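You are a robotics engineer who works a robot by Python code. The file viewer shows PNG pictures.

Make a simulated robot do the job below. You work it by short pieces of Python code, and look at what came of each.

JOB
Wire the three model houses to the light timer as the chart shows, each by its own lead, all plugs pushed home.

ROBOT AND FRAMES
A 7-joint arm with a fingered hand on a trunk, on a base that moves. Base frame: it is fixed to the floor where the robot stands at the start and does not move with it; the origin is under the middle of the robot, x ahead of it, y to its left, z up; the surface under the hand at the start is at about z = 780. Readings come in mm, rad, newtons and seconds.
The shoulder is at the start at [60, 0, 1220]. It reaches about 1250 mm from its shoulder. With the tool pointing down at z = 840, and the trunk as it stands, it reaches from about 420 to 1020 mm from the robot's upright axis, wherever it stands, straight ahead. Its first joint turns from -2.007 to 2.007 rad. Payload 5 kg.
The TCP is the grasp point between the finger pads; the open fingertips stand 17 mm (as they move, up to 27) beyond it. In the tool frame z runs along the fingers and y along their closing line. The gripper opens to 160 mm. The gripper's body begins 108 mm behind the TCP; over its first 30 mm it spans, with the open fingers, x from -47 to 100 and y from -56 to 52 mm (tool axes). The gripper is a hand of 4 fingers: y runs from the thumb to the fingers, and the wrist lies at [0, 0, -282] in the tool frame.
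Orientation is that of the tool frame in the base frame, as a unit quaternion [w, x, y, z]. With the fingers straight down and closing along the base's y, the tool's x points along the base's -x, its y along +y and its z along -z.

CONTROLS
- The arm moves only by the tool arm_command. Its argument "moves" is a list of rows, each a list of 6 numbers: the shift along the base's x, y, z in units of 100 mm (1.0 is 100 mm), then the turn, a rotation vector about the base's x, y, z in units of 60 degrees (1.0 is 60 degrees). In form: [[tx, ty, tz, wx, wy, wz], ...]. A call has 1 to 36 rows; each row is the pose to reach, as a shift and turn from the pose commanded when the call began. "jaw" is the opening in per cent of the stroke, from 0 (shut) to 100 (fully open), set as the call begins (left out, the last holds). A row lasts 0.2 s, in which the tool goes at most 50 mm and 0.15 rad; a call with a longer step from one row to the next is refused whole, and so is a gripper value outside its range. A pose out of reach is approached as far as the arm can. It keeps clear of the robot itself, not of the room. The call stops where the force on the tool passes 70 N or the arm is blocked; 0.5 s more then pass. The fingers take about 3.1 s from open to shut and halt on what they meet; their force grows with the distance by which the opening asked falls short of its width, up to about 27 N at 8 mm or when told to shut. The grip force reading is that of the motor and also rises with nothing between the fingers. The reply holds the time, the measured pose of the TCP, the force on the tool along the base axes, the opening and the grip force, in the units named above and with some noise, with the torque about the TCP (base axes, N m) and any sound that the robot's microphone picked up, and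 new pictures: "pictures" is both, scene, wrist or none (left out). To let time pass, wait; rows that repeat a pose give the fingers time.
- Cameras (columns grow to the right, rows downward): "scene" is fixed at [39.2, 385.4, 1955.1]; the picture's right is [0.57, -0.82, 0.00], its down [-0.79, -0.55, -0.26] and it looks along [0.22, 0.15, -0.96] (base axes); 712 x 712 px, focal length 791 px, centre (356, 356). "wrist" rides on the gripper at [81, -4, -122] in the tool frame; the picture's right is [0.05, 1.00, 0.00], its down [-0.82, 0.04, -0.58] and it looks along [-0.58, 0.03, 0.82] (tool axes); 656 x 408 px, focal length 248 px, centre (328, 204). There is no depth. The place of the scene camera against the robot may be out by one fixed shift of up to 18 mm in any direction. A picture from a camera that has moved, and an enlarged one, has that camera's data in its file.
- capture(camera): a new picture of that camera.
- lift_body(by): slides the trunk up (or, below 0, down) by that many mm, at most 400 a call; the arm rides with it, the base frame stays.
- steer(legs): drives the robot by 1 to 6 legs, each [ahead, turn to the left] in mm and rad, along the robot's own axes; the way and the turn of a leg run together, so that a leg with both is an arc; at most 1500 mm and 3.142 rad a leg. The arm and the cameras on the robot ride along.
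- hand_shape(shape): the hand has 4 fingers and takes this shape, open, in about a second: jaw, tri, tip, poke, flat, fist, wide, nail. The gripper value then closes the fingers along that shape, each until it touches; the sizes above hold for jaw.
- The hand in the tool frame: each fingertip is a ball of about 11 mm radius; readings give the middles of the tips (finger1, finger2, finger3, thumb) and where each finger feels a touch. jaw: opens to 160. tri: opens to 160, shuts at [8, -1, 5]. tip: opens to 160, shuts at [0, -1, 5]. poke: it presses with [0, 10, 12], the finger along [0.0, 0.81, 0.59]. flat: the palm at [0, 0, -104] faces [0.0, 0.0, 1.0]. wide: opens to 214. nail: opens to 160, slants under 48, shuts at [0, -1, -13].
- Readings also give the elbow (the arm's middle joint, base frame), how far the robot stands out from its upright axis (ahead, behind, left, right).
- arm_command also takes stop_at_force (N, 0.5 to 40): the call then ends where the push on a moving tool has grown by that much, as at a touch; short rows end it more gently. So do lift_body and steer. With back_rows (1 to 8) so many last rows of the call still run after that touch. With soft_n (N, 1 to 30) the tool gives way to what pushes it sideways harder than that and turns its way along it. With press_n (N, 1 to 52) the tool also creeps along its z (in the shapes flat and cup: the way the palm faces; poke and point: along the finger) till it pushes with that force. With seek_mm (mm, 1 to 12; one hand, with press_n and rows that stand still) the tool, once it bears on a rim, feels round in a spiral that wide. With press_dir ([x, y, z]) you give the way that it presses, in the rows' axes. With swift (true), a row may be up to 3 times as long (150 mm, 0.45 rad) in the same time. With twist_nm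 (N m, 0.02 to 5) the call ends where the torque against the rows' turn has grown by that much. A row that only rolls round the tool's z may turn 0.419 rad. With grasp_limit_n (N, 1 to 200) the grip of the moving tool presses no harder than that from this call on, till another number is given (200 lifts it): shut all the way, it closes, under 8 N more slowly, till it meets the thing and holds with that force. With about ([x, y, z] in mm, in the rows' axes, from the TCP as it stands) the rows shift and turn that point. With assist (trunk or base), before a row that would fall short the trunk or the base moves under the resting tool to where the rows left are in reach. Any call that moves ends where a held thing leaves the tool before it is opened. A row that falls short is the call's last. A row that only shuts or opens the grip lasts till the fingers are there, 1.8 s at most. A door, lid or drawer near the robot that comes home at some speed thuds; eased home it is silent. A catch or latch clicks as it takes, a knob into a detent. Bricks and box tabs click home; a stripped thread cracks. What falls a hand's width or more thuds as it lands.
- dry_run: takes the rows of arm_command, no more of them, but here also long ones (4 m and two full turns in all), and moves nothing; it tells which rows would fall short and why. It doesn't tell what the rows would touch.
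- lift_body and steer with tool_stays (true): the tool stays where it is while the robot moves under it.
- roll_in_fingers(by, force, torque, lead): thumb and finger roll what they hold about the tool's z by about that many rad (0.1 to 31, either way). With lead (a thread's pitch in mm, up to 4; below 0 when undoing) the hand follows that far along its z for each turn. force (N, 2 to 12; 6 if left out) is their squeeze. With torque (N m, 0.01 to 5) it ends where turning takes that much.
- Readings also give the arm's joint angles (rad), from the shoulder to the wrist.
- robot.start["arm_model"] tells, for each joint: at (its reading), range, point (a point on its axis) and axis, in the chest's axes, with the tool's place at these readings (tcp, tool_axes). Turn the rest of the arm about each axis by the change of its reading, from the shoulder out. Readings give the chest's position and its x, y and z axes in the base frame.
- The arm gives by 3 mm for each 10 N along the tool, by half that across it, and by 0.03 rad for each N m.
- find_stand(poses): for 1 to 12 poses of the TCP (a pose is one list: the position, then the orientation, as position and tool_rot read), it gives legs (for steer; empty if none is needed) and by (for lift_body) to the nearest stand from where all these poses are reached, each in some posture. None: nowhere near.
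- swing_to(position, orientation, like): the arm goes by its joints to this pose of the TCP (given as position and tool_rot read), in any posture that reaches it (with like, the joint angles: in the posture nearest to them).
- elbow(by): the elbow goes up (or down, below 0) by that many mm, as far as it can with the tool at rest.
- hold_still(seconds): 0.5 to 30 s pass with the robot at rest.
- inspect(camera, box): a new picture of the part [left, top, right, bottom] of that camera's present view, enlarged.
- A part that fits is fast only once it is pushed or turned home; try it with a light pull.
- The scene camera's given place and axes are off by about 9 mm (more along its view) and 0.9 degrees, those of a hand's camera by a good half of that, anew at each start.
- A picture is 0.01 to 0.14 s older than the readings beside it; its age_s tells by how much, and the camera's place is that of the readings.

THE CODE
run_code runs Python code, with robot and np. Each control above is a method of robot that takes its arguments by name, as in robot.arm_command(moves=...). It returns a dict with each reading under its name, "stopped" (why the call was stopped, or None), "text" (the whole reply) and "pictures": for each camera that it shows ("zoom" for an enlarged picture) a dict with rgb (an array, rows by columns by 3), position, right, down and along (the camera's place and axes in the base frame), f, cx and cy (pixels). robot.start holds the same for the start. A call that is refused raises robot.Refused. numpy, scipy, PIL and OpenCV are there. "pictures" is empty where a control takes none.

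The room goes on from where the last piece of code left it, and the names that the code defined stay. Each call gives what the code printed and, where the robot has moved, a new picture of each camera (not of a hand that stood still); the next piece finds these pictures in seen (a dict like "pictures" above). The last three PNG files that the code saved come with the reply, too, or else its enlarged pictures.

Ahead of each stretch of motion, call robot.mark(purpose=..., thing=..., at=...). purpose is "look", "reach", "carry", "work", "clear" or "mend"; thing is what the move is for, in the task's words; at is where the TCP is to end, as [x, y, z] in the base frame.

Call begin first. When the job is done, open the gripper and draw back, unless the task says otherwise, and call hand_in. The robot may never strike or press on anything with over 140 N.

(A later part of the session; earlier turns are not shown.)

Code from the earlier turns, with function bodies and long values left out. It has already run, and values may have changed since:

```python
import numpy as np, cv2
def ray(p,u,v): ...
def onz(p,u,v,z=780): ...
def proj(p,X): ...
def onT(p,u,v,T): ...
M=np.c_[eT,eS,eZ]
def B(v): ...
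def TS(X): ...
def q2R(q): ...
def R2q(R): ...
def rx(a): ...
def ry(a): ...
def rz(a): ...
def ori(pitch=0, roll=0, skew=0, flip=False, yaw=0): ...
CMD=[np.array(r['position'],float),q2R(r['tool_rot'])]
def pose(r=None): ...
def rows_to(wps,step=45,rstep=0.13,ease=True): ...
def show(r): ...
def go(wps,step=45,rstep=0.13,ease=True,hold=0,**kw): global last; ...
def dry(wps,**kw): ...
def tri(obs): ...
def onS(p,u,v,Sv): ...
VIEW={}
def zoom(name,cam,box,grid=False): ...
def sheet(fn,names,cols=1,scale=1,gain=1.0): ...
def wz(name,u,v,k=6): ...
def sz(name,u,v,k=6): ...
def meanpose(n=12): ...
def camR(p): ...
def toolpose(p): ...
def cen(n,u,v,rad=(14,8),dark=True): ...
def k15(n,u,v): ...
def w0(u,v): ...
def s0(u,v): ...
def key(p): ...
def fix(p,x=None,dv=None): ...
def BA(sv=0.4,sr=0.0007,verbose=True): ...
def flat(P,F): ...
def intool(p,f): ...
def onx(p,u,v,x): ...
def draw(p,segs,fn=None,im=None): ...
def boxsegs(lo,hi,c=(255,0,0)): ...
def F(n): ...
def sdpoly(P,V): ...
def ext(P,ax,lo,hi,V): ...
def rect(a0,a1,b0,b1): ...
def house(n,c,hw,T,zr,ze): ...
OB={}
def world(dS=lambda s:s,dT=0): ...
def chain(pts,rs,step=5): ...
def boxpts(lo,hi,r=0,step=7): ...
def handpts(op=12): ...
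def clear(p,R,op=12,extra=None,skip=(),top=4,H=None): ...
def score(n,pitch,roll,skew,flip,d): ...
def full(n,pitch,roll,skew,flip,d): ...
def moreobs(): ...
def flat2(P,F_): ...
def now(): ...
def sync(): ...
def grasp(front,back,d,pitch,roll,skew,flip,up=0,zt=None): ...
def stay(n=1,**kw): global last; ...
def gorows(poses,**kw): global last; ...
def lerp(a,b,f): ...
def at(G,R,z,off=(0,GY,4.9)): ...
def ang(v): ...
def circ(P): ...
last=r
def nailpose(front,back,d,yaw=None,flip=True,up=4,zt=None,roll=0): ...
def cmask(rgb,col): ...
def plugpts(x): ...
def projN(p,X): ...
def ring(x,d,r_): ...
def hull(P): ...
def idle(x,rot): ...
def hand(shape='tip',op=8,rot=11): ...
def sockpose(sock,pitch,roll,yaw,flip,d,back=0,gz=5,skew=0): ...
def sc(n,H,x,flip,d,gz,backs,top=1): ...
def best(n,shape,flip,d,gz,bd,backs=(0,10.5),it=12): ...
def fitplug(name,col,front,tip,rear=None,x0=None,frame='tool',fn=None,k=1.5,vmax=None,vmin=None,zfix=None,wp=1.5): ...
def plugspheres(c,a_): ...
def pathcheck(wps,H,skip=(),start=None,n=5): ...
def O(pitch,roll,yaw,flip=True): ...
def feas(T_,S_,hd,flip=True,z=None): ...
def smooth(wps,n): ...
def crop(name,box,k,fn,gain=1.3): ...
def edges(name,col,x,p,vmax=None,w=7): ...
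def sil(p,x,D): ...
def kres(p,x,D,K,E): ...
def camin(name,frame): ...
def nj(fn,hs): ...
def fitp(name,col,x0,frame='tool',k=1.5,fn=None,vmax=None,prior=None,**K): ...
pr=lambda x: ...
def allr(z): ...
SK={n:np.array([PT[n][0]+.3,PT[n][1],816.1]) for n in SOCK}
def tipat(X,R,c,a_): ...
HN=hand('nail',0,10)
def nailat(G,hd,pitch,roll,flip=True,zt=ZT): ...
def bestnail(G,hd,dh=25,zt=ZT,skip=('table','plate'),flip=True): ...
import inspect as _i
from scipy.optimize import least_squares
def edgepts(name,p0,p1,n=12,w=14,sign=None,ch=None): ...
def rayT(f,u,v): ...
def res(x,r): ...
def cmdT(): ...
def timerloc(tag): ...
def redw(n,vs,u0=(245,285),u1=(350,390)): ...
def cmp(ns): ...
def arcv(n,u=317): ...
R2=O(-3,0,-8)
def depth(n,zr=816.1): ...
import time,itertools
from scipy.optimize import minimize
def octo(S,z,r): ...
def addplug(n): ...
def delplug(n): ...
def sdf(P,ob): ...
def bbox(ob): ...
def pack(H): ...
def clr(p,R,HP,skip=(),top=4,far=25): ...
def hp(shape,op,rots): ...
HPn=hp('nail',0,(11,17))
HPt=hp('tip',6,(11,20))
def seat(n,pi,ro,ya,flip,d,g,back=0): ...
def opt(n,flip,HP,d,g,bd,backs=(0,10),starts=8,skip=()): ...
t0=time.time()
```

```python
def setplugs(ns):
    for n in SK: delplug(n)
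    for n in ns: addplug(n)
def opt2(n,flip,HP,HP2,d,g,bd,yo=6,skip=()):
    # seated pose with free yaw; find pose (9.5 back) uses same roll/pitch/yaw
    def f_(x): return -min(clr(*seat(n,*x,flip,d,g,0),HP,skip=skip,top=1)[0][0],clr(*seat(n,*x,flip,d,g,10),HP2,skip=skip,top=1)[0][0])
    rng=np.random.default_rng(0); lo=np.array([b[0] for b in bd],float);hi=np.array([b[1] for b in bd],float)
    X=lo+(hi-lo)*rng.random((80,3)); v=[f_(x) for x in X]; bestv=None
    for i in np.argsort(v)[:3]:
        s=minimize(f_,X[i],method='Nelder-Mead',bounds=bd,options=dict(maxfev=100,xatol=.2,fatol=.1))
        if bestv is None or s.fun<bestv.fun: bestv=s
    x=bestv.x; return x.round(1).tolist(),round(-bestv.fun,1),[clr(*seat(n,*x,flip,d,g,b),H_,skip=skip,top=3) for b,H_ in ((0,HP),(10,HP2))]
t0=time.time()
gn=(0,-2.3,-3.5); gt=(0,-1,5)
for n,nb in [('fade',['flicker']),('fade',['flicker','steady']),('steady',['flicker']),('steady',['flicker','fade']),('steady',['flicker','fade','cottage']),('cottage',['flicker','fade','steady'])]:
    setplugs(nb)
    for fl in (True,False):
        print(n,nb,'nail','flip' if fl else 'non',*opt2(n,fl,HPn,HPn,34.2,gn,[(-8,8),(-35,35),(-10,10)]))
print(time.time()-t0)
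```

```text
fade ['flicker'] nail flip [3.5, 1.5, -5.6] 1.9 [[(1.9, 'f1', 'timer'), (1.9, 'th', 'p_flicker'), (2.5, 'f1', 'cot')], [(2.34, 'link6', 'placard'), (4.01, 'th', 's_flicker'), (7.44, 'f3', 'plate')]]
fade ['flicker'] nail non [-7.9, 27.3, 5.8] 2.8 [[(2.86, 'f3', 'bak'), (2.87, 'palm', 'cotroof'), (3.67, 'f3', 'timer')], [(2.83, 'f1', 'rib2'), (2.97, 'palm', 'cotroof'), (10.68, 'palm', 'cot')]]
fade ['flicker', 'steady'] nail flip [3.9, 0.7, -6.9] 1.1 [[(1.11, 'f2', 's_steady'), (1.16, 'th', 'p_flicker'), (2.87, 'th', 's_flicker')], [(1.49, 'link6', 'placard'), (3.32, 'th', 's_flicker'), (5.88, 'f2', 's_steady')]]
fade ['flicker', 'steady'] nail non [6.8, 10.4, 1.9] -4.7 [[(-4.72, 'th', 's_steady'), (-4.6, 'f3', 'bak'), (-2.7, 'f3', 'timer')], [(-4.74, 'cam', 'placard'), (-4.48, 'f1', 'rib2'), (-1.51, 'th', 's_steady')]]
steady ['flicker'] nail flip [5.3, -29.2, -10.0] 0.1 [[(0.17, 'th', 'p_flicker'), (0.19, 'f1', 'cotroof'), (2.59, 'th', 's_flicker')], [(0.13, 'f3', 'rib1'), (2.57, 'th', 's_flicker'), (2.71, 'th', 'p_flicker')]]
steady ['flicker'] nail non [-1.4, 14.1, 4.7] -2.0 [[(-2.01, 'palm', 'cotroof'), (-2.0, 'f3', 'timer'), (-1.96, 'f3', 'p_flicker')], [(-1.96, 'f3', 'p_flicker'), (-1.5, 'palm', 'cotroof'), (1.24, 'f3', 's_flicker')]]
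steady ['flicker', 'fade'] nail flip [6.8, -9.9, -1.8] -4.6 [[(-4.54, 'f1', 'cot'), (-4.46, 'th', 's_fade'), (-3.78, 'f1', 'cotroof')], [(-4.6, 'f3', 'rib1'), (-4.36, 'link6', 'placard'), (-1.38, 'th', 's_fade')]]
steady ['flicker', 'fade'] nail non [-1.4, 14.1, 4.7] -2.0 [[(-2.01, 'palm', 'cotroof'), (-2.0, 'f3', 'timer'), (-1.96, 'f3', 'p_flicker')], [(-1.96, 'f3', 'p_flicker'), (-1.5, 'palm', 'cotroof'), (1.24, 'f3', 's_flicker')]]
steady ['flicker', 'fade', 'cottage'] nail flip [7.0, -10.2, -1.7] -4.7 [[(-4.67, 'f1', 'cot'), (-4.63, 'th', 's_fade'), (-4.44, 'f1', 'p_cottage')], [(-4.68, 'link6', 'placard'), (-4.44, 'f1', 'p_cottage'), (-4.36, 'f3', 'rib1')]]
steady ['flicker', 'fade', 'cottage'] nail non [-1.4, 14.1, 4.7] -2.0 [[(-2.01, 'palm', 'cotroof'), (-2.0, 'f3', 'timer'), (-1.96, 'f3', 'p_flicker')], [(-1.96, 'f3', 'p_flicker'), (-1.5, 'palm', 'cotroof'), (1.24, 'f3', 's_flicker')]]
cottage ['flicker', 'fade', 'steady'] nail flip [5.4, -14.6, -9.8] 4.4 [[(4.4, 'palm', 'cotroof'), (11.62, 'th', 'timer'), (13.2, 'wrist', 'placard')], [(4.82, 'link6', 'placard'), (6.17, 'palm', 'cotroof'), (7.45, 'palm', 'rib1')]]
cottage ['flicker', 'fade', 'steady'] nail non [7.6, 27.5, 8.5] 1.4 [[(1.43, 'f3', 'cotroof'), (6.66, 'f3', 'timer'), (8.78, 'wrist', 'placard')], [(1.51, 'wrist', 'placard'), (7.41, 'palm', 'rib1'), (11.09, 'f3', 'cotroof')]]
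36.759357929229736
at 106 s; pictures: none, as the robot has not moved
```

```python
t0=time.time()
for nb in (['flicker'],['flicker','bakery']):
    setplugs(nb)
    print('chapel',nb,'tip',*opt2('chapel',True,HPt,HPt,33.5,gt,[(10,60),(-15,15),(-8,8)]))
    print('chapel',nb,'nail',*opt2('chapel',True,HPn,HPn,34.2,gn,[(10,60),(-15,15),(-8,8)]))
setplugs(['flicker'])
for dz in (0,3,6):
  for fl in (True,False):
    print('bakery',dz,fl,*opt2('bakery',fl,HPn,HPn,34.2,(0,-2.3,-3.5+dz),[(-8,8),(-35,35),(-10,10)]))
for fl in (True,False):
    print('bakery tip',fl,*opt2('bakery',fl,HPt,HPt,33.5,gt,[(-15,15),(-35,35),(-12,12)]))
print(time.time()-t0)
```

```text
chapel ['flicker'] tip [25.0, 1.7, -4.0] 0.4 [[(0.44, 'th', 'wall'), (0.47, 'f1', 'bak'), (0.51, 'link6', 'placard')], [(0.44, 'th', 'wall'), (2.64, 'f3', 'plate'), (5.87, 'palm', 'placard')]]
chapel ['flicker'] nail [60.0, -1.8, 2.2] -3.2 [[(-3.16, 'f1', 'bak'), (-2.99, 'th', 'wall'), (-2.29, 'f3', 'table')], [(-2.99, 'th', 'wall'), (-2.96, 'palm', 'placard'), (-2.29, 'f3', 'table')]]
chapel ['flicker', 'bakery'] tip [60.0, -5.2, 2.3] 0.1 [[(0.14, 'th', 'wall'), (1.37, 'f1', 'bak'), (2.82, 'palm', 'placard')], [(0.13, 'palm', 'placard'), (0.14, 'th', 'wall'), (3.17, 'f3', 'plate')]]
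chapel ['flicker', 'bakery'] nail [60.0, -1.6, 2.1] -3.0 [[(-3.0, 'f1', 'bak'), (-2.99, 'th', 'wall'), (-2.61, 'f3', 'table')], [(-2.99, 'th', 'wall'), (-2.97, 'palm', 'placard'), (-2.61, 'f3', 'table')]]
bakery 0 True [6.6, -11.1, -6.6] -2.2 [[(-2.0, 'f1', 'p_flicker'), (-1.25, 'palm', 'bakroof'), (-0.27, 'palm', 'chaproof')], [(-2.18, 'link6', 'placard'), (-2.0, 'f1', 'p_flicker'), (0.59, 'f1', 's_flicker')]]
bakery 0 False [1.5, -8.1, 8.7] -2.1 [[(-2.06, 'palm', 'bakroof'), (-2.0, 'palm', 'chaproof'), (1.8, 'f1', 'table')], [(-2.09, 'cam', 'placard'), (-2.06, 'palm', 'bakroof'), (1.8, 'f1', 'table')]]
bakery 3 True [2.7, -11.6, -6.8] -0.8 [[(-0.76, 'palm', 'bakroof'), (-0.73, 'f1', 'p_flicker'), (-0.64, 'palm', 'chaproof')], [(-0.73, 'f1', 'p_flicker'), (-0.43, 'palm', 'bakroof'), (0.09, 'palm', 'chaproof')]]
bakery 3 False [0.2, -3.9, 9.8] -1.7 [[(-1.65, 'palm', 'bakroof'), (-1.5, 'f3', 'chaproof'), (3.34, 'f3', 'chap')], [(-1.66, 'cam', 'placard'), (-1.64, 'palm', 'bakroof'), (8.5, 'f3', 'chaproof')]]
bakery 6 True [2.6, -11.4, -7.2] 1.5 [[(1.52, 'palm', 'chaproof'), (1.54, 'f1', 'p_flicker'), (1.84, 'f1', 'bakroof')], [(1.57, 'f1', 'p_flicker'), (2.28, 'palm', 'chaproof'), (2.33, 'palm', 'bakroof')]]
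bakery 6 False [6.3, 22.6, 10.0] 2.0 [[(2.05, 'f3', 'chaproof'), (2.56, 'f3', 'bakroof'), (5.9, 'f3', 'chap')], [(2.09, 'cam', 'placard'), (9.03, 'cam', 'rib2'), (11.73, 'palm', 'bakroof')]]
bakery tip True [5.2, -11.5, -7.0] 0.4 [[(0.45, 'palm', 'tower'), (0.55, 'f1', 'p_flicker'), (1.61, 'f1', 'bakroof')], [(0.52, 'link6', 'placard'), (0.55, 'f1', 'p_flicker'), (3.0, 'f1', 's_flicker')]]
bakery tip False [2.2, 7.4, 11.8] -4.3 [[(-4.26, 'cam', 'rib2'), (0.63, 'f3', 'chaproof'), (3.27, 'palm', 'bakroof')], [(-4.26, 'cam', 'rib2'), (-1.51, 'cam', 'placard'), (3.88, 'palm', 'bakroof')]]
47.70540976524353
at 106 s; pictures: none, as the robot has not moved
```

```python
from scipy.spatial.transform import Rotation as Rot
setplugs(['flicker'])
R0f=O(0,0,0); R0n=O(0,0,0,False); print(R0f,R0n)
A_=O(20,10,-50)@R0f.T
for seq in ['ZXY','ZYX','XZY','XYZ','YXZ','YZX']: print(seq,Rot.from_matrix(A_).as_euler(seq,degrees=True))
print(np.allclose(O(20,10,-50,False)@R0n.T,A_))
sz('w_B',372,353,6)
sheet('o.png',['w_B','v_sB'],cols=2,scale=1,gain=1.1)
```

```text
[[ 1.  0.  0.]
 [ 0. -1.  0.]
 [ 0.  0. -1.]] [[-1.  0.  0.]
 [ 0.  1.  0.]
 [ 0.  0. -1.]]
ZXY [-50.  10. -20.]
ZYX [-53.62 -19.68  10.63]
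XZY [ 15.34 -48.97 -31.69]
XYZ [ -9.64 -20.17 -53.49]
YXZ [-20.44  -9.04 -50.13]
YZX [-31.09 -49.29 -13.94]
True
at 106 s; pictures: o.png
```

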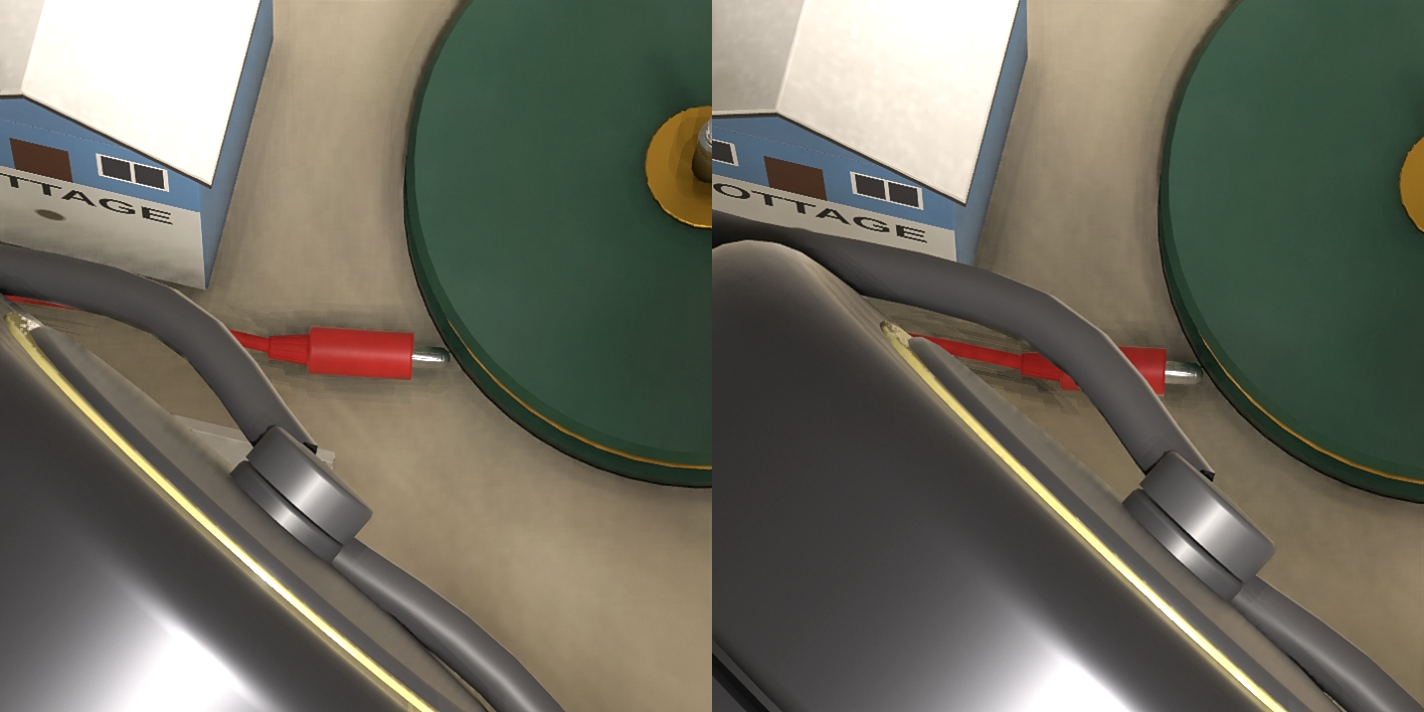

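```python
def PX(x,flip=True): return np.array(x[:3],float),O(x[3],x[4],x[5],flip)
def XP(p,R,flip=True):
    e=Rot.from_matrix(R@(R0f if flip else R0n).T).as_euler('ZXY',degrees=True); return np.r_[p,-e[2],e[1],e[0]]
f=F('w_B')
Bf=TS(onz(f,412,356,786)); Bs=TS(onz(f,270,348,785.5)); Br=TS(onz(f,308,351,786)); print(Bf,Br,Bs,np.degrees(np.arctan2(*(Bf-Br)[1::-1])))
def sub(HP,keep=None,drop=None):
    A,N=HP; m=np.isin(N,keep) if keep else ~np.isin(N,drop); return A[m],N[m]
HPo=hp('nail',16,(0,)); HPc=hp('nail',2,(11,))
def pickcl(G,pi,ro,ya,flip=True,v=False):
    R_=O(pi,ro,ya,flip); p=np.array([G[0],G[1],780.+5*abs(np.sin(np.radians(pi)))])-R_@np.array([0,-1.5,0])*[1,1,0]
    a=clr(p,R_,sub(HPo,drop=['f2','th']),top=3); b=clr(p,R_,sub(HPo,keep=['f2','th']),skip=('table',),top=2)
    c_=clr(p,R_,sub(HPc,keep=['f1','f3']),top=2)
    lk=clr(p,R_,(HPo[0][(np.isin(HPo[1],['f2','th']))&(np.abs(HPo[0][:,1])>30)],HPo[1][(np.isin(HPo[1],['f2','th']))&(np.abs(HPo[0][:,1])>30)]),top=1)
    if v: return p,a,b,c_,lk
    return min(a[0][0],b[0][0],c_[0][0]+10,lk[0][0]+1)
def optpick(G,hd,dh=12,flip=True):
    y0=hd if flip else hd+0
    bd=[(-14,14),(-9,4),(y0-dh,y0+dh)]
    rng=np.random.default_rng(0); lo=np.array([b[0] for b in bd],float);hi=np.array([b[1] for b in bd],float)
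    X=lo+(hi-lo)*rng.random((60,3)); f_=lambda x:-min(8,pickcl(G,*x,flip))+0.02*abs(x[2]-y0)+0.05*abs(x[0])
    v=[f_(x) for x in X]; s=minimize(f_,X[np.argmin(v)],method='Nelder-Mead',bounds=bd,options=dict(maxfev=120,xatol=.2,fatol=.05))
    return s.x.round(1),pickcl(G,*s.x,flip),pickcl(G,*s.x,flip,v=True)
u_=np.array([490.1-483.4,402.4-437]);u_/=np.linalg.norm(u_)
for d in (34,):
    print(d,*optpick(np.array([490.1,402.4])-d*u_,-79))
for G,hd in [((470,432),-79),((460,430),-75),((460,430),-90),((450,425),-90),((470,425),-60),((455,410),-45)]:
    print(G,hd,*optpick(G,hd))
```

```text
[489.73 401.73 786.  ] [484.72 427.25 786.  ] [483.31 436.7  785.5 ] -78.88403238964314
34 [-14.   -3.9 -85.3] 0.5899999999999999 (array([482.14, 435.66, 781.21]), [(0.66, 'palm', 'cotroof'), (2.72, 'f1', 'plate'), (5.5, 'f1', 'table')], [(4.51, 'f2', 'plate'), (5.1, 'th', 'disc')], [(-9.41, 'f1', 'plate'), (-9.37, 'f1', 'table')], [(2.87, 'th', 'table')])
(470, 432) -79 [-12.4  -4.1 -86.9] 1.51 (array([468.51, 431.92, 781.08]), [(1.51, 'palm', 'cotroof'), (3.71, 'f1', 'plate'), (6.55, 'f1', 'table')], [(2.46, 'f2', 'plate'), (2.69, 'th', 'disc')], [(-8.45, 'f1', 'table'), (-8.44, 'f1', 'plate')], [(2.46, 'f2', 'plate')])
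(460, 430) -75 [-12.2  -5.6 -86.9] 1.03 (array([458.51, 429.92, 781.06]), [(1.05, 'palm', 'cotroof'), (7.62, 'f1', 'plate'), (9.87, 'f1', 'table')], [(1.03, 'f2', 'plate'), (3.59, 'th', 'disc')], [(-6.2, 'f1', 'plate'), (-5.6, 'f1', 'table')], [(1.93, 'th', 'table')])
(460, 430) -90 [-10.9  -4.6 -88.5] 0.57 (array([458.51, 429.96, 780.95]), [(0.89, 'palm', 'cotroof'), (4.82, 'f1', 'plate'), (8.39, 'f1', 'table')], [(0.57, 'f2', 'plate'), (3.45, 'th', 'disc')], [(-9.18, 'f1', 'plate'), (-6.85, 'f1', 'table')], [(2.43, 'th', 'table')])
(450, 425) -90 [-13.1  -9.  -86.1] 0.71 (array([448.52, 424.9 , 781.13]), [(1.98, 'palm', 'cotroof'), (10.6, 'palm', 'cot'), (16.82, 'f1', 'table')], [(0.71, 'f2', 'plate'), (0.85, 'th', 'disc')], [(0.37, 'f1', 'table'), (2.03, 'f1', 'plate')], [(0.02, 'th', 'table')])
(470, 425) -60 [-14.   -3.6 -72. ] -0.16 (array([468.58, 424.54, 781.21]), [(-0.16, 'palm', 'cotroof'), (4.72, 'f1', 'table'), (12.99, 'palm', 'cot')], [(2.79, 'f2', 'plate'), (7.83, 'th', 'cot')], [(-10.04, 'f1', 'table'), (0.14, 'f3', 'plate')], [(2.79, 'f2', 'plate')])
(455, 410) -45 [-14.   -4.1 -57. ] 0.93 (array([453.75, 409.19, 781.21]), [(0.93, 'palm', 'cotroof'), (5.92, 'f1', 'table'), (12.96, 'palm', 'cot')], [(0.94, 'f2', 'plate'), (4.89, 'th', 'cot')], [(-9.01, 'f1', 'table'), (14.96, 'f3', 'plate')], [(2.76, 'th', 'table')])
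at 106 s; pictures: none, as the robot has not moved
```

```python
from scipy.sparse import lil_matrix
def thin(HP):
    A,N=HP; keep=np.ones(len(A),bool)
    m=(N=='palm')&(A[:,3]<5)
    P=A[:,:3]; lo=P[m].min(0); hi=P[m].max(0)
    on=((np.abs(P-lo)<.6)|(np.abs(P-hi)<.6)).sum(1)
    keep&=~(m&(on<2)&(np.abs(P[:,2]-hi[2])>.6)&(np.arange(len(A))%3>0))
    return A[keep],N[keep]
OBL=None
def cvec(p,R,HP,obs,far):
    A,N=HP; P=A[:,:3]@R.T+p; r_=A[:,3]; out=np.full((len(obs),2),far,float)
    plo=P-r_[:,None]-far; phi=P+r_[:,None]+far; glo=plo.min(0); ghi=phi.max(0)
    for j,(k_,ob,a,b) in enumerate(obs):
        if (a>ghi).any() or (b<glo).any(): continue
        m=((phi>a)&(plo<b)).all(1)
        if not m.any(): continue
        d=sdf(P[m],ob)-r_[m]; up=A[m,2]<-100
        if up.any(): out[j,0]=min(far,d[up].min())
        if (~up).any(): out[j,1]=min(far,d[~up].min())
    return out.ravel()
WT=np.array([1,1,1,2.5,2.5,1.8])
def plan(keys,HP,margin=8,N=20,flip=True,skip=(),iters=25,ws=1.0,wc=1.0,fix=()):
    keys=np.array(keys,float); s=np.r_[0,np.cumsum(np.linalg.norm(np.diff(keys,axis=0)*WT,axis=1))]
    t=np.linspace(0,s[-1],N+1); X0=np.stack([np.interp(t,s,keys[:,j]) for j in range(6)],1)
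    obs=[(k_,ob,*bbox(ob)) for k_,ob in OB.items() if k_ not in skip]; HP=thin(HP)
    def cr(x): return wc*np.maximum(0,margin-cvec(*PX(x,flip),HP,obs,margin))**1.5/margin**.5
    def full(z): return np.vstack([X0[0],z.reshape(-1,6),X0[-1]])
    n=N-1; m=2*len(obs)
    D2=np.diff(np.eye(N+1),2,axis=0); D1=np.diff(np.eye(N+1),1,axis=0); L=np.vstack([ws*0.5*D2,0.08*D1]); K=np.kron(L,np.diag(WT))
    def fun(z):
        X=full(z); return np.r_[np.concatenate([cr(x) for x in X[1:-1]]),K@X.ravel()]
    def jac(z):
        X=full(z); J=np.zeros((n*m+K.shape[0],n*6)); J[n*m:]=K[:,6:-6]
        for i in range(n):
            c0=cr(X[i+1])
            if not c0.any(): continue
            for j in range(6):
                x=X[i+1].copy(); x[j]+=0.2; J[i*m:(i+1)*m,i*6+j]=(cr(x)-c0)/0.2
        return J
    s_=least_squares(fun,X0[1:-1].ravel(),jac,max_nfev=iters,x_scale=np.tile(1/WT,n))
    return full(s_.x)
def report(X,HP,flip=True,skip=(),every=1):
    for i,x in enumerate(X):
        c1=clr(*PX(x,flip),HP,skip=skip,top=2); 
        if i<len(X)-1:
            c2=clr(*PX((x+X[i+1])/2,flip),HP,skip=skip,top=1)[0]
        if i%every==0: print(i,x.round(1).tolist(),c1,'mid',c2[0])
t0=time.time()
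x0=np.array([460,677.5,811.5,-3,0,-8]); xB=np.array([482.3,435.5,781,-12,-4,-84])
xBh=xB+[0,0,32,0,0,0]
HPo12=hp('nail',14,(0,))
X1=plan([x0,[455,677,845,-3,-3,-8],[455,560,850,-3,-8,-8],[460,450,850,-3,-8,-10],[475,435,840,-8,-4,-55],xBh],HPo12,margin=9,N=22)
report(X1,HPo12); print(time.time()-t0)
```

```text
0 [460.0, 677.5, 811.5, -3.0, 0.0, -8.0] [(4.52, 'th', 'p_flicker'), (4.57, 'f2', 's_flicker')] mid 4.04
1 [455.9, 661.2, 826.3, -3.4, -3.3, -7.6] [(7.77, 'th', 's_flicker'), (7.91, 'th', 'p_flicker')] mid 9.9
2 [452.5, 644.5, 839.1, -3.9, -6.5, -7.1] [(7.87, 'f1', 'cotroof'), (13.05, 'f1', 'cot')] mid 7.77
3 [450.2, 627.0, 849.8, -4.6, -9.4, -6.3] [(8.02, 'f1', 'cotroof'), (17.19, 'f3', 'rib1')] mid 7.92
4 [448.6, 608.6, 857.9, -5.3, -11.8, -5.7] [(7.34, 'f3', 'rib1'), (7.75, 'f1', 'cotroof')] mid 5.82
5 [446.4, 589.2, 863.0, -6.1, -13.3, -5.8] [(7.57, 'f3', 'rib1'), (8.45, 'f1', 'cotroof')] mid 8.69
6 [443.0, 569.6, 865.4, -7.0, -14.2, -7.1] [(9.45, 'f3', 'rib1'), (13.64, 'blk', 'placard')] mid 8.86
7 [438.6, 549.9, 865.3, -7.8, -14.5, -9.5] [(9.68, 'f3', 'rib1'), (13.22, 'blk', 'placard')] mid 9.83
8 [433.7, 530.5, 863.4, -8.6, -14.3, -12.8] [(10.62, 'f3', 'rib1'), (13.47, 'blk', 'placard')] mid 10.87
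9 [428.2, 511.6, 860.0, -9.4, -13.8, -16.8] [(12.25, 'f3', 'rib1'), (14.22, 'blk', 'placard')] mid 10.43
10 [422.6, 493.6, 855.3, -10.1, -13.0, -21.4] [(8.28, 'f2', 'rib1'), (15.27, 'blk', 'placard')] mid 7.45
11 [416.9, 476.7, 849.7, -10.9, -11.9, -26.5] [(11.0, 'f2', 'rib1'), (13.28, 'palm', 'placard')] mid 10.08
12 [411.7, 461.2, 843.5, -11.5, -10.8, -32.0] [(8.74, 'palm', 'cotroof'), (8.86, 'th', 'rib1')] mid 9.87
13 [407.6, 447.4, 837.2, -12.1, -9.5, -37.7] [(9.61, 'palm', 'placard'), (13.21, 'th', 'rib1')] mid 9.19
14 [405.0, 435.4, 830.9, -12.7, -8.3, -43.6] [(8.68, 'palm', 'placard'), (12.84, 'th', 'cotroof')] mid 8.85
15 [404.6, 425.8, 825.2, -13.1, -7.1, -49.4] [(8.95, 'palm', 'placard'), (10.83, 'th', 'cotroof')] mid 9.08
16 [407.0, 418.9, 820.4, -13.3, -6.0, -55.2] [(8.0, 'th', 'cotroof'), (8.39, 'th', 'cot')] mid 6.91
17 [413.1, 415.2, 816.9, -13.5, -5.2, -60.7] [(7.61, 'th', 'cot'), (8.19, 'th', 'cotroof')] mid 7.5
18 [422.8, 415.1, 814.6, -13.4, -4.6, -65.8] [(8.62, 'f3', 'placard'), (9.22, 'th', 'cot')] mid 10.55
19 [435.3, 417.8, 813.3, -13.2, -4.3, -70.6] [(12.09, 'th', 'cot'), (14.19, 'th', 'cotroof')] mid 12.4
20 [449.9, 422.6, 812.8, -12.9, -4.1, -75.2] [(12.71, 'th', 'cot'), (14.81, 'th', 'cotroof')] mid 11.72
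21 [465.8, 428.7, 812.8, -12.4, -4.0, -79.6] [(10.42, 'th', 'cot'), (13.64, 'th', 'cotroof')] mid 6.51
22 [482.3, 435.5, 813.0, -12.0, -4.0, -84.0] [(3.95, 'palm', 'chim1'), (7.1, 'th', 'cot')] mid 6.51
7.30827260017395
at 106 s; pictures: none, as the robot has not moved
```

```python
x0=np.array([459,677.8,826,-3,0,-8]); xBh=np.array([479,430,812,-12,-4,-84])
X1=plan([x0,[455,660,850,-3,-5,-8],[450,560,865,-5,-13,-6],[440,470,860,-8,-12,-15],[430,415,840,-12,-6,-50],xBh],HPo12,margin=10,N=20)
report(X1,HPo12,every=2)
mn=min(clr(*PX((a*t+b*(1-t))),HPo12,top=1)[0][0] for a,b in zip(X1[1:-1],X1[2:]) for t in (0,.5)); print(mn)
if mn>5:
    p0=cmdT()
    r=gorows([(p0+[-d,0.4*d,0],R2) for d in (0.8,1.5,1.5,1.5)])
    Fm=TS(r['mean force'])-TS([0,0,0]); print('pull',Fm)
```

```text
0 [459.0, 677.8, 826.0, -3.0, 0.0, -8.0] [(5.31, 'th', 'bakroof'), (8.62, 'f1', 'timer')] mid 7.1
2 [450.6, 634.4, 847.5, -4.2, -8.5, -6.5] [(8.36, 'f1', 'cotroof'), (16.37, 'f1', 'cot')] mid 8.36
4 [445.2, 588.8, 861.7, -6.0, -14.3, -5.2] [(7.81, 'f3', 'rib1'), (8.77, 'f1', 'cotroof')] mid 9.21
6 [436.4, 543.8, 864.7, -7.9, -16.5, -8.9] [(11.19, 'f3', 'rib1'), (12.95, 'blk', 'placard')] mid 11.47
8 [425.0, 502.0, 859.6, -9.7, -16.2, -16.8] [(11.96, 'f2', 'rib1'), (14.73, 'blk', 'placard')] mid 9.18
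10 [413.2, 465.7, 849.3, -11.1, -14.4, -27.5] [(9.93, 'palm', 'cotroof'), (9.95, 'th', 'rib1')] mid 6.9
12 [404.7, 436.8, 836.7, -12.3, -11.7, -39.7] [(9.71, 'f3', 'placard'), (14.72, 'th', 'cotroof')] mid 9.96
14 [404.4, 417.8, 825.0, -13.0, -8.9, -52.2] [(9.48, 'th', 'cotroof'), (10.21, 'th', 'cot')] mid 7.86
16 [418.2, 412.0, 817.1, -13.1, -6.7, -63.9] [(9.69, 'th', 'cot'), (9.8, 'f3', 'placard')] mid 8.27
18 [445.4, 418.1, 813.5, -12.7, -5.2, -74.2] [(15.55, 'th', 'cot'), (17.46, 'th', 'cotroof')] mid 15.75
20 [479.0, 430.0, 812.0, -12.0, -4.0, -84.0] [(9.34, 'palm', 'chim1'), (12.6, 'th', 'cot')] mid 12.2
5.47
t 106.9 TS [461.69 675.55 811.2 ] F [ 4.17  1.41 -0.7 ] tq [0.02, 0.08, 0.03] open 0.0 ff 8.4 stop None
    {'mean force': [3.71, 2.98, -0.3], 'fingertips': [[29.8, 93.5, 4.1], [-0.2, 7.8, -11.7], [-29.1, 95.0, 3.3], [0.2, -13.3, -13.1]], 'touch': [None, [0.3, 1.3, -4.6], None, [5.0, -4.4, -4.3]], 'joint angles': [-1.541, 1.131, -0.264, 1.281, 0.412, 0.81, 2.475], 'elbow': [86.0, 468.7, 1392.7], "joints allow a turn about the tool's z of": [0.698, -6.283]}
pull [ 4.53  1.47 -0.3 ]
at 107 s; pictures: scene, wrist
```

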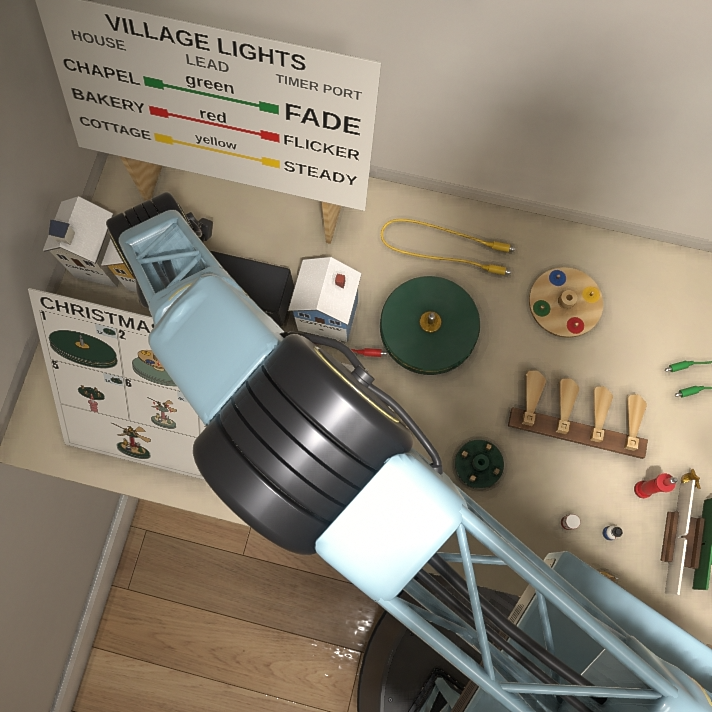

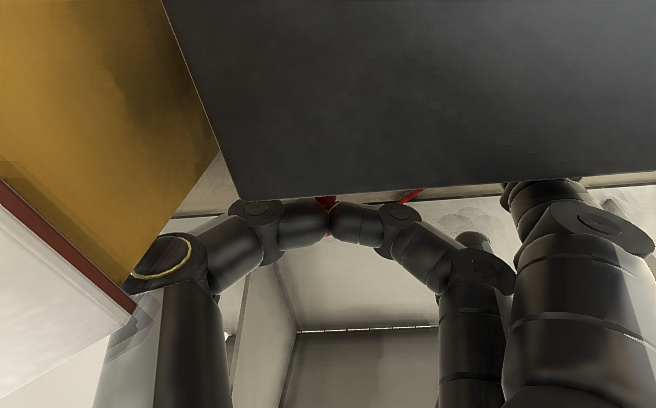

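```python
p0=cmdT()
robot.mark(purpose='clear',thing='red plug in FLICKER',at=list(B([458,678,826])))
r=gorows([(p0,R2),(p0,R2),(p0+[0,0,5],R2),(p0+[0,0,14],R2)],jaw=9)
SMP=[]
def samp(r=None):
    r=r or last
    w=robot.capture(camera='wrist')['pictures']['wrist']
    p,R_=now(); 
    q=TS(np.array(r['position'])); Rq=M.T@q2R(r['tool_rot'])
    Rc=M.T@CMD[1]
    for pp,RR in ((p,R_),(q,Rq)):
        SMP.append(np.r_[pp-cmdT(),np.degrees(Rot.from_matrix(RR@Rc.T).as_rotvec())])
    a=np.array(SMP); print('n',len(a),'last',a[-2].round(1),a[-1].round(1),'mean',a.mean(0).round(2))
def fixcmd():
    m=np.mean(SMP,0); p=cmdT()+m[:3]; R_=Rot.from_rotvec(np.radians(m[3:])).as_matrix()@(M.T@CMD[1])
    CMD[0]=B(p); CMD[1]=M@R_
    for i in range(len(SMP)): SMP[i]=SMP[i]-m
    print('cmd',XP(p,R_,R_[0,0]*0==0).round(2))
wz('i1',329,171,2); samp(); fixcmd()
```

```text
t 109.7 TS [458.4  676.47 824.7 ] F [-0.2   0.61 -0.2 ] tq [0.02, -0.02, 0.01] open 13.4 ff 0.0 stop None
    {'fingertips': [[30.0, 123.2, -13.1], [0.4, 17.7, -10.8], [-30.5, 124.2, -15.0], [0.0, -19.5, -13.1]], 'joint angles': [-1.545, 1.112, -0.267, 1.29, 0.408, 0.82, 2.478], 'elbow': [85.6, 463.0, 1406.1], "joints allow a turn about the tool's z of": [0.698, -6.283]}
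n 2 last [ 0.7  0.1 -0.  -0.   0.4  0.1] [ 0.4  0.3 -0.3 -0.   0.5  0.1] mean [ 0.56  0.2  -0.17 -0.02  0.42  0.1 ]
cmd [458.53 676.36 824.83  -3.41  -0.08  -7.9 ]
at 110 s; pictures: scene, wrist, 307_zoom.png
```

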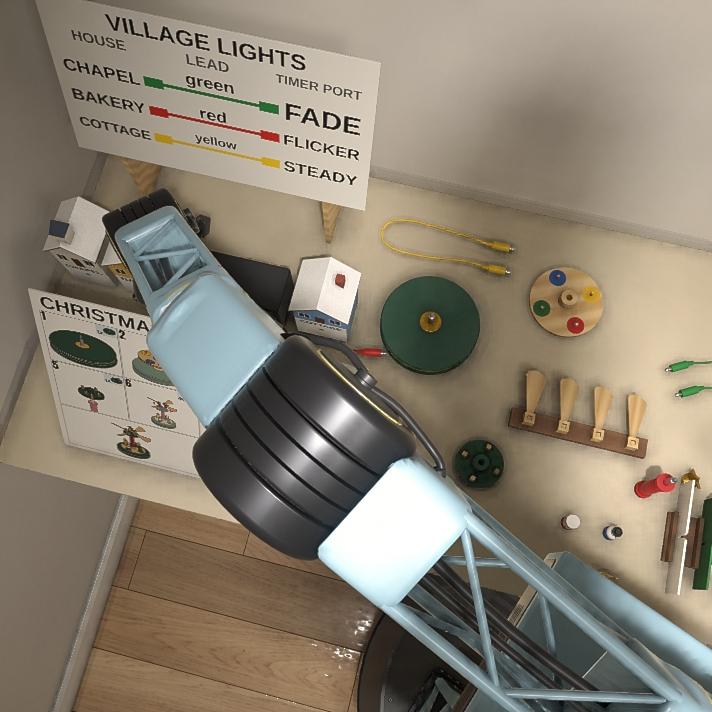

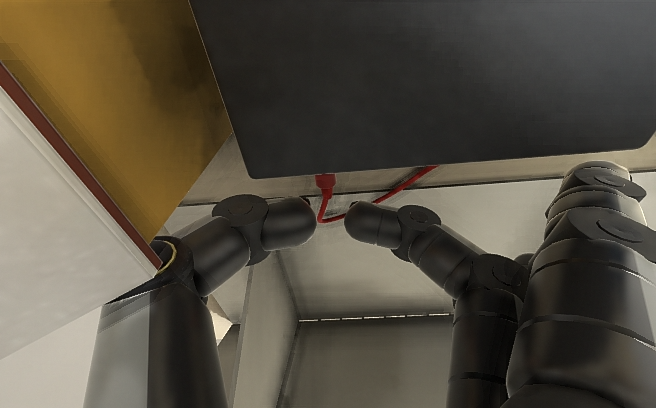

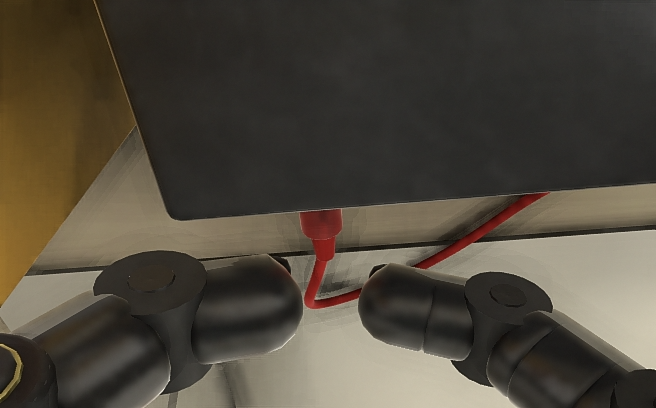

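```python
f=F('i1'); print('rear top',TS(onz(f,322,238,822.1)),'sleeve end',TS(onz(f,323,261,818.9)))
def runX(X,flip=True,**kw):
    return gorows([PX(x,flip) for x in X],**kw)
robot.mark(purpose='reach',thing='second red plug',at=list(B(xB[:3])))
Xr=np.vstack([(X1[0]+X1[1])/2+[0,3,2,0,0,0],X1[1:-1],(X1[-2]+X1[-1])/2,X1[-1]])
print(np.abs(np.diff(Xr,axis=0)).max(0))
r=runX(Xr,jaw=11)
samp()
wz('j1',329,171,2.5); sz('j1s',372,353,4)
```

```text
rear top [471.03 678.01 822.1 ] sleeve end [460.68 678.71 818.9 ]
[16.4  23.19 10.31  0.95  4.07  6.29]
t 114.6 TS [479.27 430.1  812.5 ] F [-0.3   0.33  0.2 ] tq [0.01, -0.01, 0.0] open 17.7 ff 0.0 stop None
    {'fingertips': [[29.5, 121.9, -13.4], [0.0, 19.3, -12.5], [-30.5, 124.2, -15.0], [0.1, -21.8, -14.0]], 'joint angles': [-1.286, 0.89, -0.251, 1.946, 1.059, 0.469, 2.82], 'elbow': [187.1, 394.5, 1503.0], "joints allow a turn about the tool's z of": [0.349, -6.283]}
n 4 last [-0.4  0.   2.   0.1  0.3  0.2] [0.3 0.1 0.5 0.1 0.4 0.2] mean [-0.04  0.04  0.64  0.04  0.17  0.09]
at 115 s; pictures: scene, wrist, 314_zoom.png, 315_zoom.png
```

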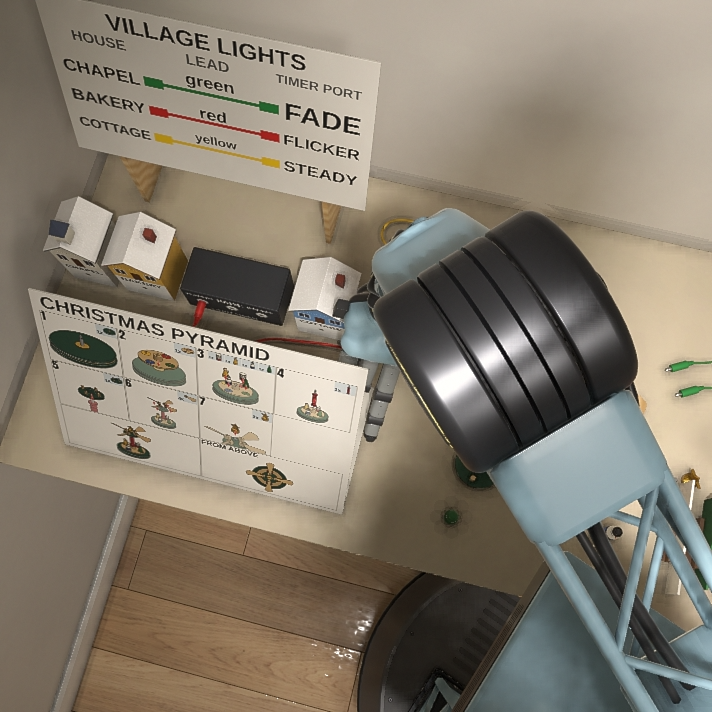

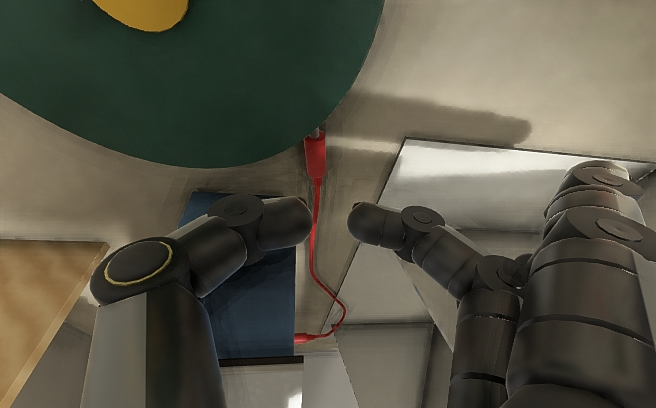

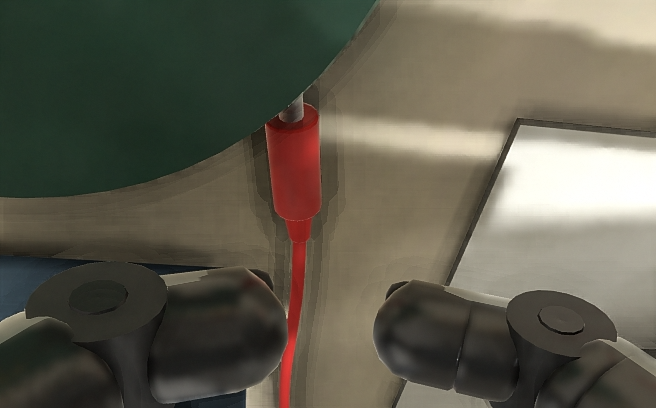

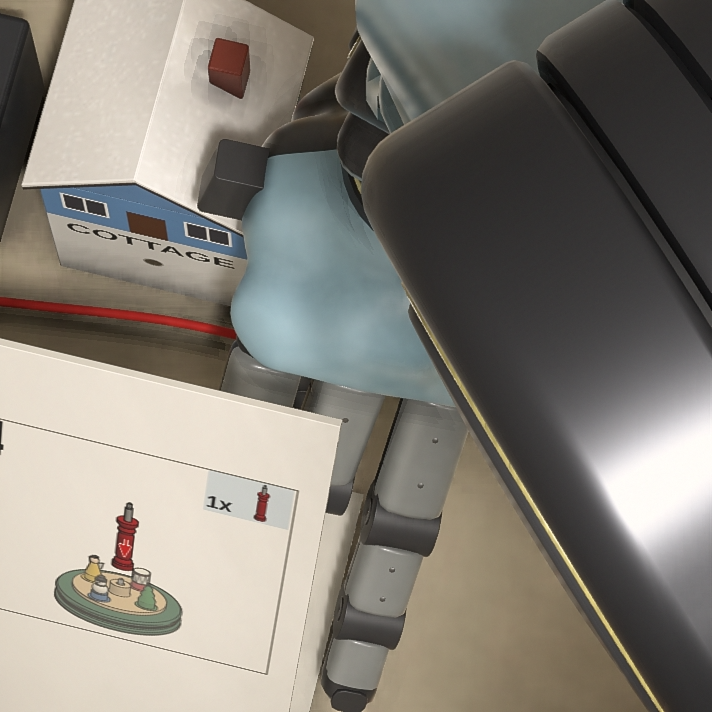

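```python
f=F('j1'); off=cmdT()+np.mean(SMP,0)[:3]-TS(f['tp']); print('cam offset',off)
zc=off[2]
fr=TS(onz(f,292,130,792-zc))+off; rr=TS(onz(f,295.5,221,792-zc))+off; se=TS(onz(f,299.3,242,788.6-zc))+off
print(fr,rr,se,np.linalg.norm(fr-rr))
ax0=TS(onz(f,293,125,786-zc))+off; ax1=TS(onz(f,297.5,205,786-zc))+off; ax2=TS(onz(f,299.5,236,786-zc))+off
print(ax0,ax1,ax2)
u_=(ax0-ax2)[:2]; u_/=np.linalg.norm(u_); print(np.degrees(np.arctan2(u_[1],u_[0])))
G=ax2[:2]+u_*(((rr-ax2)[:2]@u_)-9.0); print('G',G)
for pi,ro in [(-12,-4),(-14,-4),(-10,-4),(-8,-4)]:
    print(pi,ro,*pickcl(G,pi,ro,-84,v=True))
print('cottage corner',TS(onz(f,185,264,780-zc))+off, TS(onz(f,517,124,783.1-zc))+off)
```

```text
cam offset [ 0.38 -0.01 -1.41]
[491.24 400.58 792.  ] [487.4  425.99 792.  ] [485.07 436.04 788.6 ] 25.703328854748488
[490.53 403.17 786.  ] [486.7  425.92 786.  ] [484.89 436.32 786.  ]
-80.33553946291835
G [485.16 434.74]
-12 -4 [483.67 434.58 781.04] [(-2.8, 'palm', 'cotroof'), (5.6, 'f1', 'plate'), (6.07, 'palm', 'chim1')] [(5.25, 'f2', 'plate'), (6.18, 'th', 'disc')] [(-8.37, 'f1', 'table'), (-5.75, 'f1', 'plate')] [(2.78, 'th', 'table')]
-14 -4 [483.67 434.58 781.21] [(0.4, 'palm', 'cotroof'), (5.01, 'f1', 'plate'), (5.68, 'f1', 'table')] [(5.1, 'th', 'disc'), (5.31, 'f2', 'plate')] [(-9.22, 'f1', 'table'), (-5.97, 'f1', 'plate')] [(2.82, 'th', 'table')]
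-10 -4 [483.67 434.58 780.87] [(-6.08, 'palm', 'cotroof'), (2.16, 'palm', 'chim1'), (6.2, 'f1', 'plate')] [(5.17, 'f2', 'plate'), (7.23, 'th', 'cot')] [(-7.51, 'f1', 'table'), (-5.57, 'f1', 'plate')] [(2.71, 'th', 'table')]
-8 -4 [483.67 434.58 780.7 ] [(-9.46, 'palm', 'cotroof'), (-1.55, 'palm', 'chim1'), (6.81, 'f1', 'plate')] [(5.07, 'f2', 'plate'), (6.54, 'th', 'cot')] [(-6.65, 'f1', 'table'), (-5.42, 'f1', 'plate')] [(2.62, 'th', 'table')]
cottage corner [514.97 455.65 780.  ] [438.28 398.81 783.1 ]
at 115 s; pictures: none, as the robot has not moved
```

```python
fixcmd()
xg=np.array([483.6,434.4,781.2,-14,-4,-83])
xc=XP(cmdT(),M.T@CMD[1])
X=[xc*.5+xg*.5+[0,0,5,0,0,0],xg+[0,0,12,0,0,0],xg+[0,0,6,0,0,0],xg+[0,0,3.5,0,0,0]]
for x in X: print(clr(*PX(x),HPo,top=3))
r=runX(X)
samp()
wz('j2',329,171,4.6)
```

```text
cmd [478.96 430.04 812.64 -12.06  -4.17 -83.9 ]
[(8.61, 'palm', 'chim1'), (10.16, 'th', 'cot'), (10.53, 'th', 'disc')]
[(7.92, 'th', 'cot'), (7.93, 'palm', 'chim1'), (8.94, 'th', 'disc')]
[(4.47, 'palm', 'cotroof'), (7.33, 'th', 'table'), (7.35, 'th', 'disc')]
[(2.55, 'palm', 'cotroof'), (4.83, 'th', 'table'), (6.77, 'th', 'disc')]
t 115.8 TS [482.36 433.74 784.9 ] F [-0.5   0.08  0.3 ] tq [0.01, 0.01, 0.0] open 17.7 ff 0.1 stop None
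    {'fingertips': [[29.5, 121.9, -13.4], [0.0, 19.3, -12.5], [-30.5, 124.2, -15.0], [0.1, -21.8, -14.0]], 'joint angles': [-1.218, 0.934, -0.176, 1.929, 1.126, 0.417, 2.717], 'elbow': [214.4, 398.1, 1484.1], "joints allow a turn about the tool's z of": [0.349, -6.283]}
n 6 last [-1.4  0.7  1.1 -0.1 -0.2 -0.3] [-1.2 -0.7  0.2  0.  -0.2 -0.2] mean [-0.44  0.01  0.22 -0.01 -0.07 -0.09]
at 116 s; pictures: scene, wrist, 320_zoom.png
```

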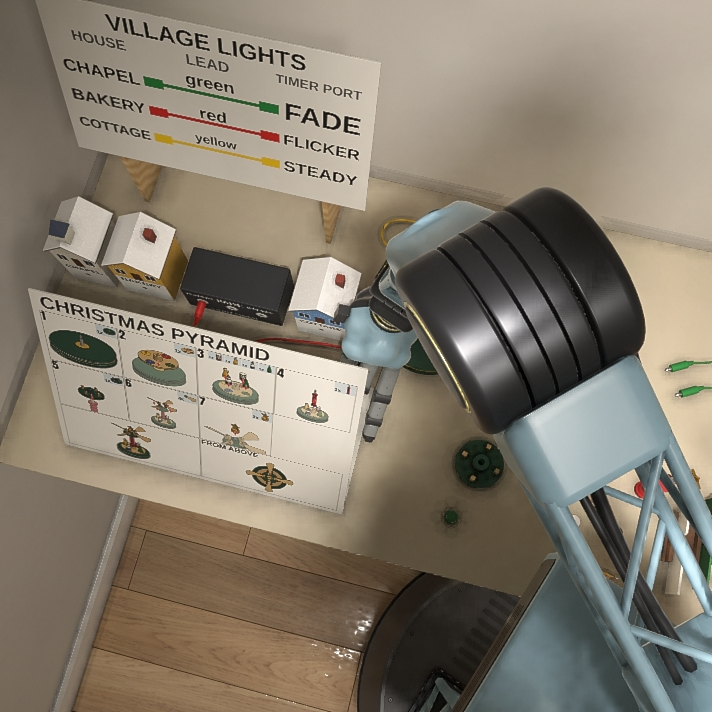

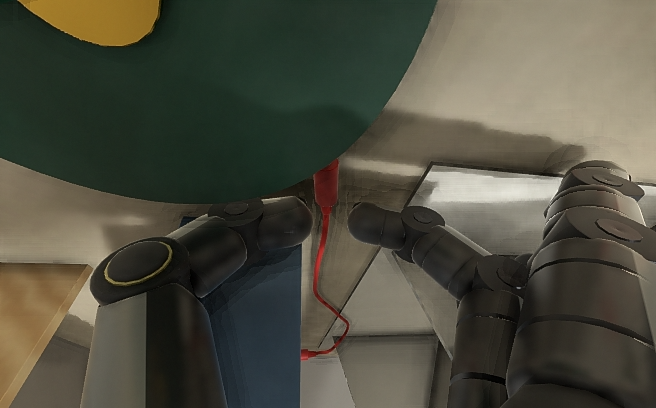

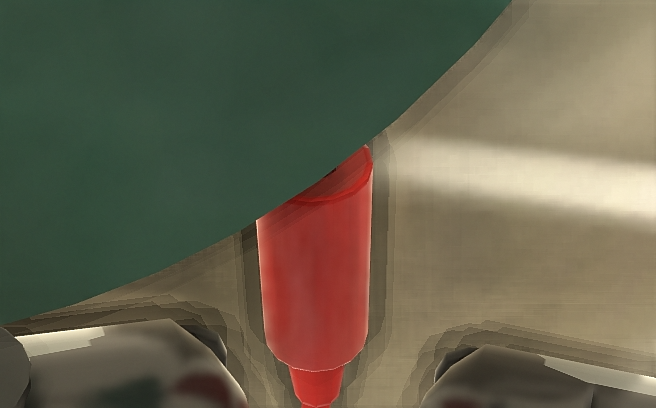

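```python
f=F('j2'); off=np.array([0,0,cmdT()[2]+0.3-TS(f['tp'])[2]]); 
rr=TS(onz(f,315,371,792-off[2]))+off; fr=TS(onz(f,314,205,792-off[2]))+off; se=TS(onz(f,317,404,788.7-off[2]))+off
p=TS(f['tp'])+off; p[2]=781; R_=M.T@f['tR']
print(np.linalg.norm(fr-rr))
for nm,q in (('rear axis',rr-[0,0,6]),('front axis',fr-[0,0,6]),('sleeve end',se-[0,0,2.8])): print(nm,q,R_.T@(q-p))
```

```text
24.76034461953054
rear axis [486.89 425.93 786.  ] [ 8.12 -3.22 -7.39]
front axis [490.93 401.5  786.  ] [ 32.12  -4.38 -13.41]
sleeve end [484.87 435.9  785.9 ] [-1.69 -2.38 -4.8 ]
at 116 s; pictures: none, as the robot has not moved
```

```python
xc=XP(cmdT(),M.T@CMD[1])
x=xc+[0.2,1.0,-1.5,0,0,0]
r=runX([x,x,x,x,x],press_n=3,press_dir=[0,0,-1])
print(now()[0])
```

```text
t 117.0 TS [483.22 434.59 780.8 ] F [-0.44 -0.05  2.5 ] tq [-0.0, -0.09, -0.01] open 18.3 ff 0.0 stop None
    {'mean force': [0.05, -0.42, 1.48], 'fingertips': [[29.5, 121.9, -13.4], [0.0, 19.3, -12.5], [-30.5, 124.2, -15.0], [-0.5, -21.4, -14.7]], 'touch': [None, None, None, [7.2, -22.2, -2.3]], 'joint angles': [-1.215, 0.941, -0.171, 1.925, 1.131, 0.41, 2.712], 'elbow': [219.1, 397.4, 1481.8], "joints allow a turn about the tool's z of": [0.349, -6.283]}
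[482.63 436.43 781.23]
at 117 s; pictures: scene, wrist
```

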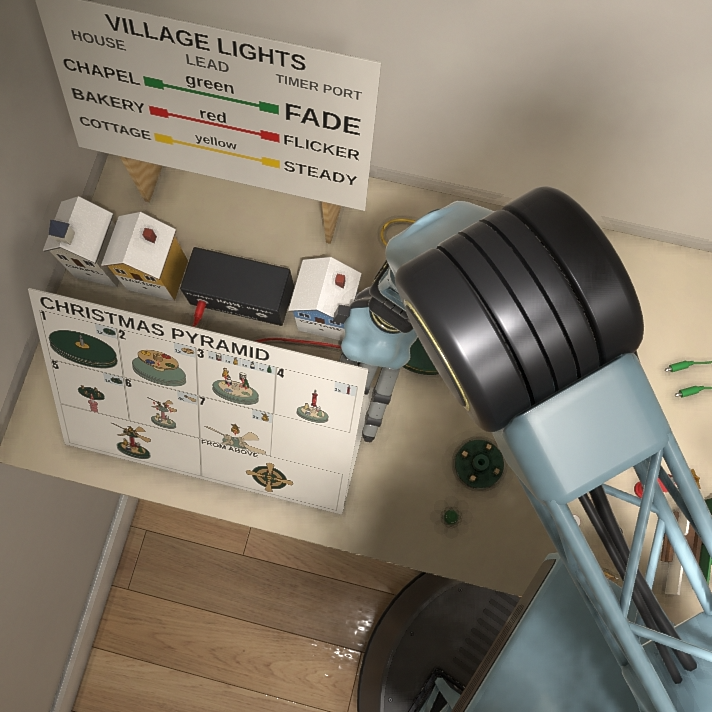

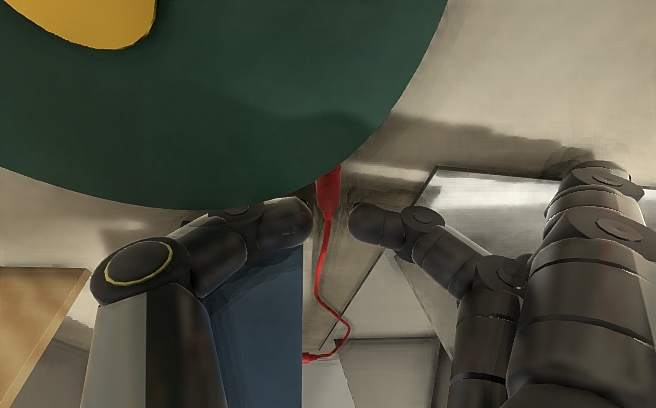

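```python
r=stay(5,jaw=0,grasp_limit_n=5,press_n=3,press_dir=[0,0,-1])
wz('j3',329,171,4.6)
```

```text
t 119.4 TS [482.38 434.37 780.8 ] F [-0.63 -0.83  5.9 ] tq [-0.19, 0.43, -0.03] open 0.0 ff 5.2 stop None
    {'mean force': [-1.01, -0.64, 4.7], 'fingertips': [[30.2, 113.9, -5.7], [0.4, 8.9, -12.2], [-29.7, 102.5, 1.0], [-0.3, -14.0, -13.9]], 'touch': [[30.6, 113.1, 2.6], [2.1, 0.0, -5.5], None, [1.7, -4.2, -6.3]], 'joint angles': [-1.223, 0.944, -0.185, 1.916, 1.114, 0.436, 2.737], 'elbow': [212.4, 399.8, 1481.2], "joints allow a turn about the tool's z of": [0.349, -6.283]}
at 119 s; pictures: scene, wrist, 326_zoom.png
```

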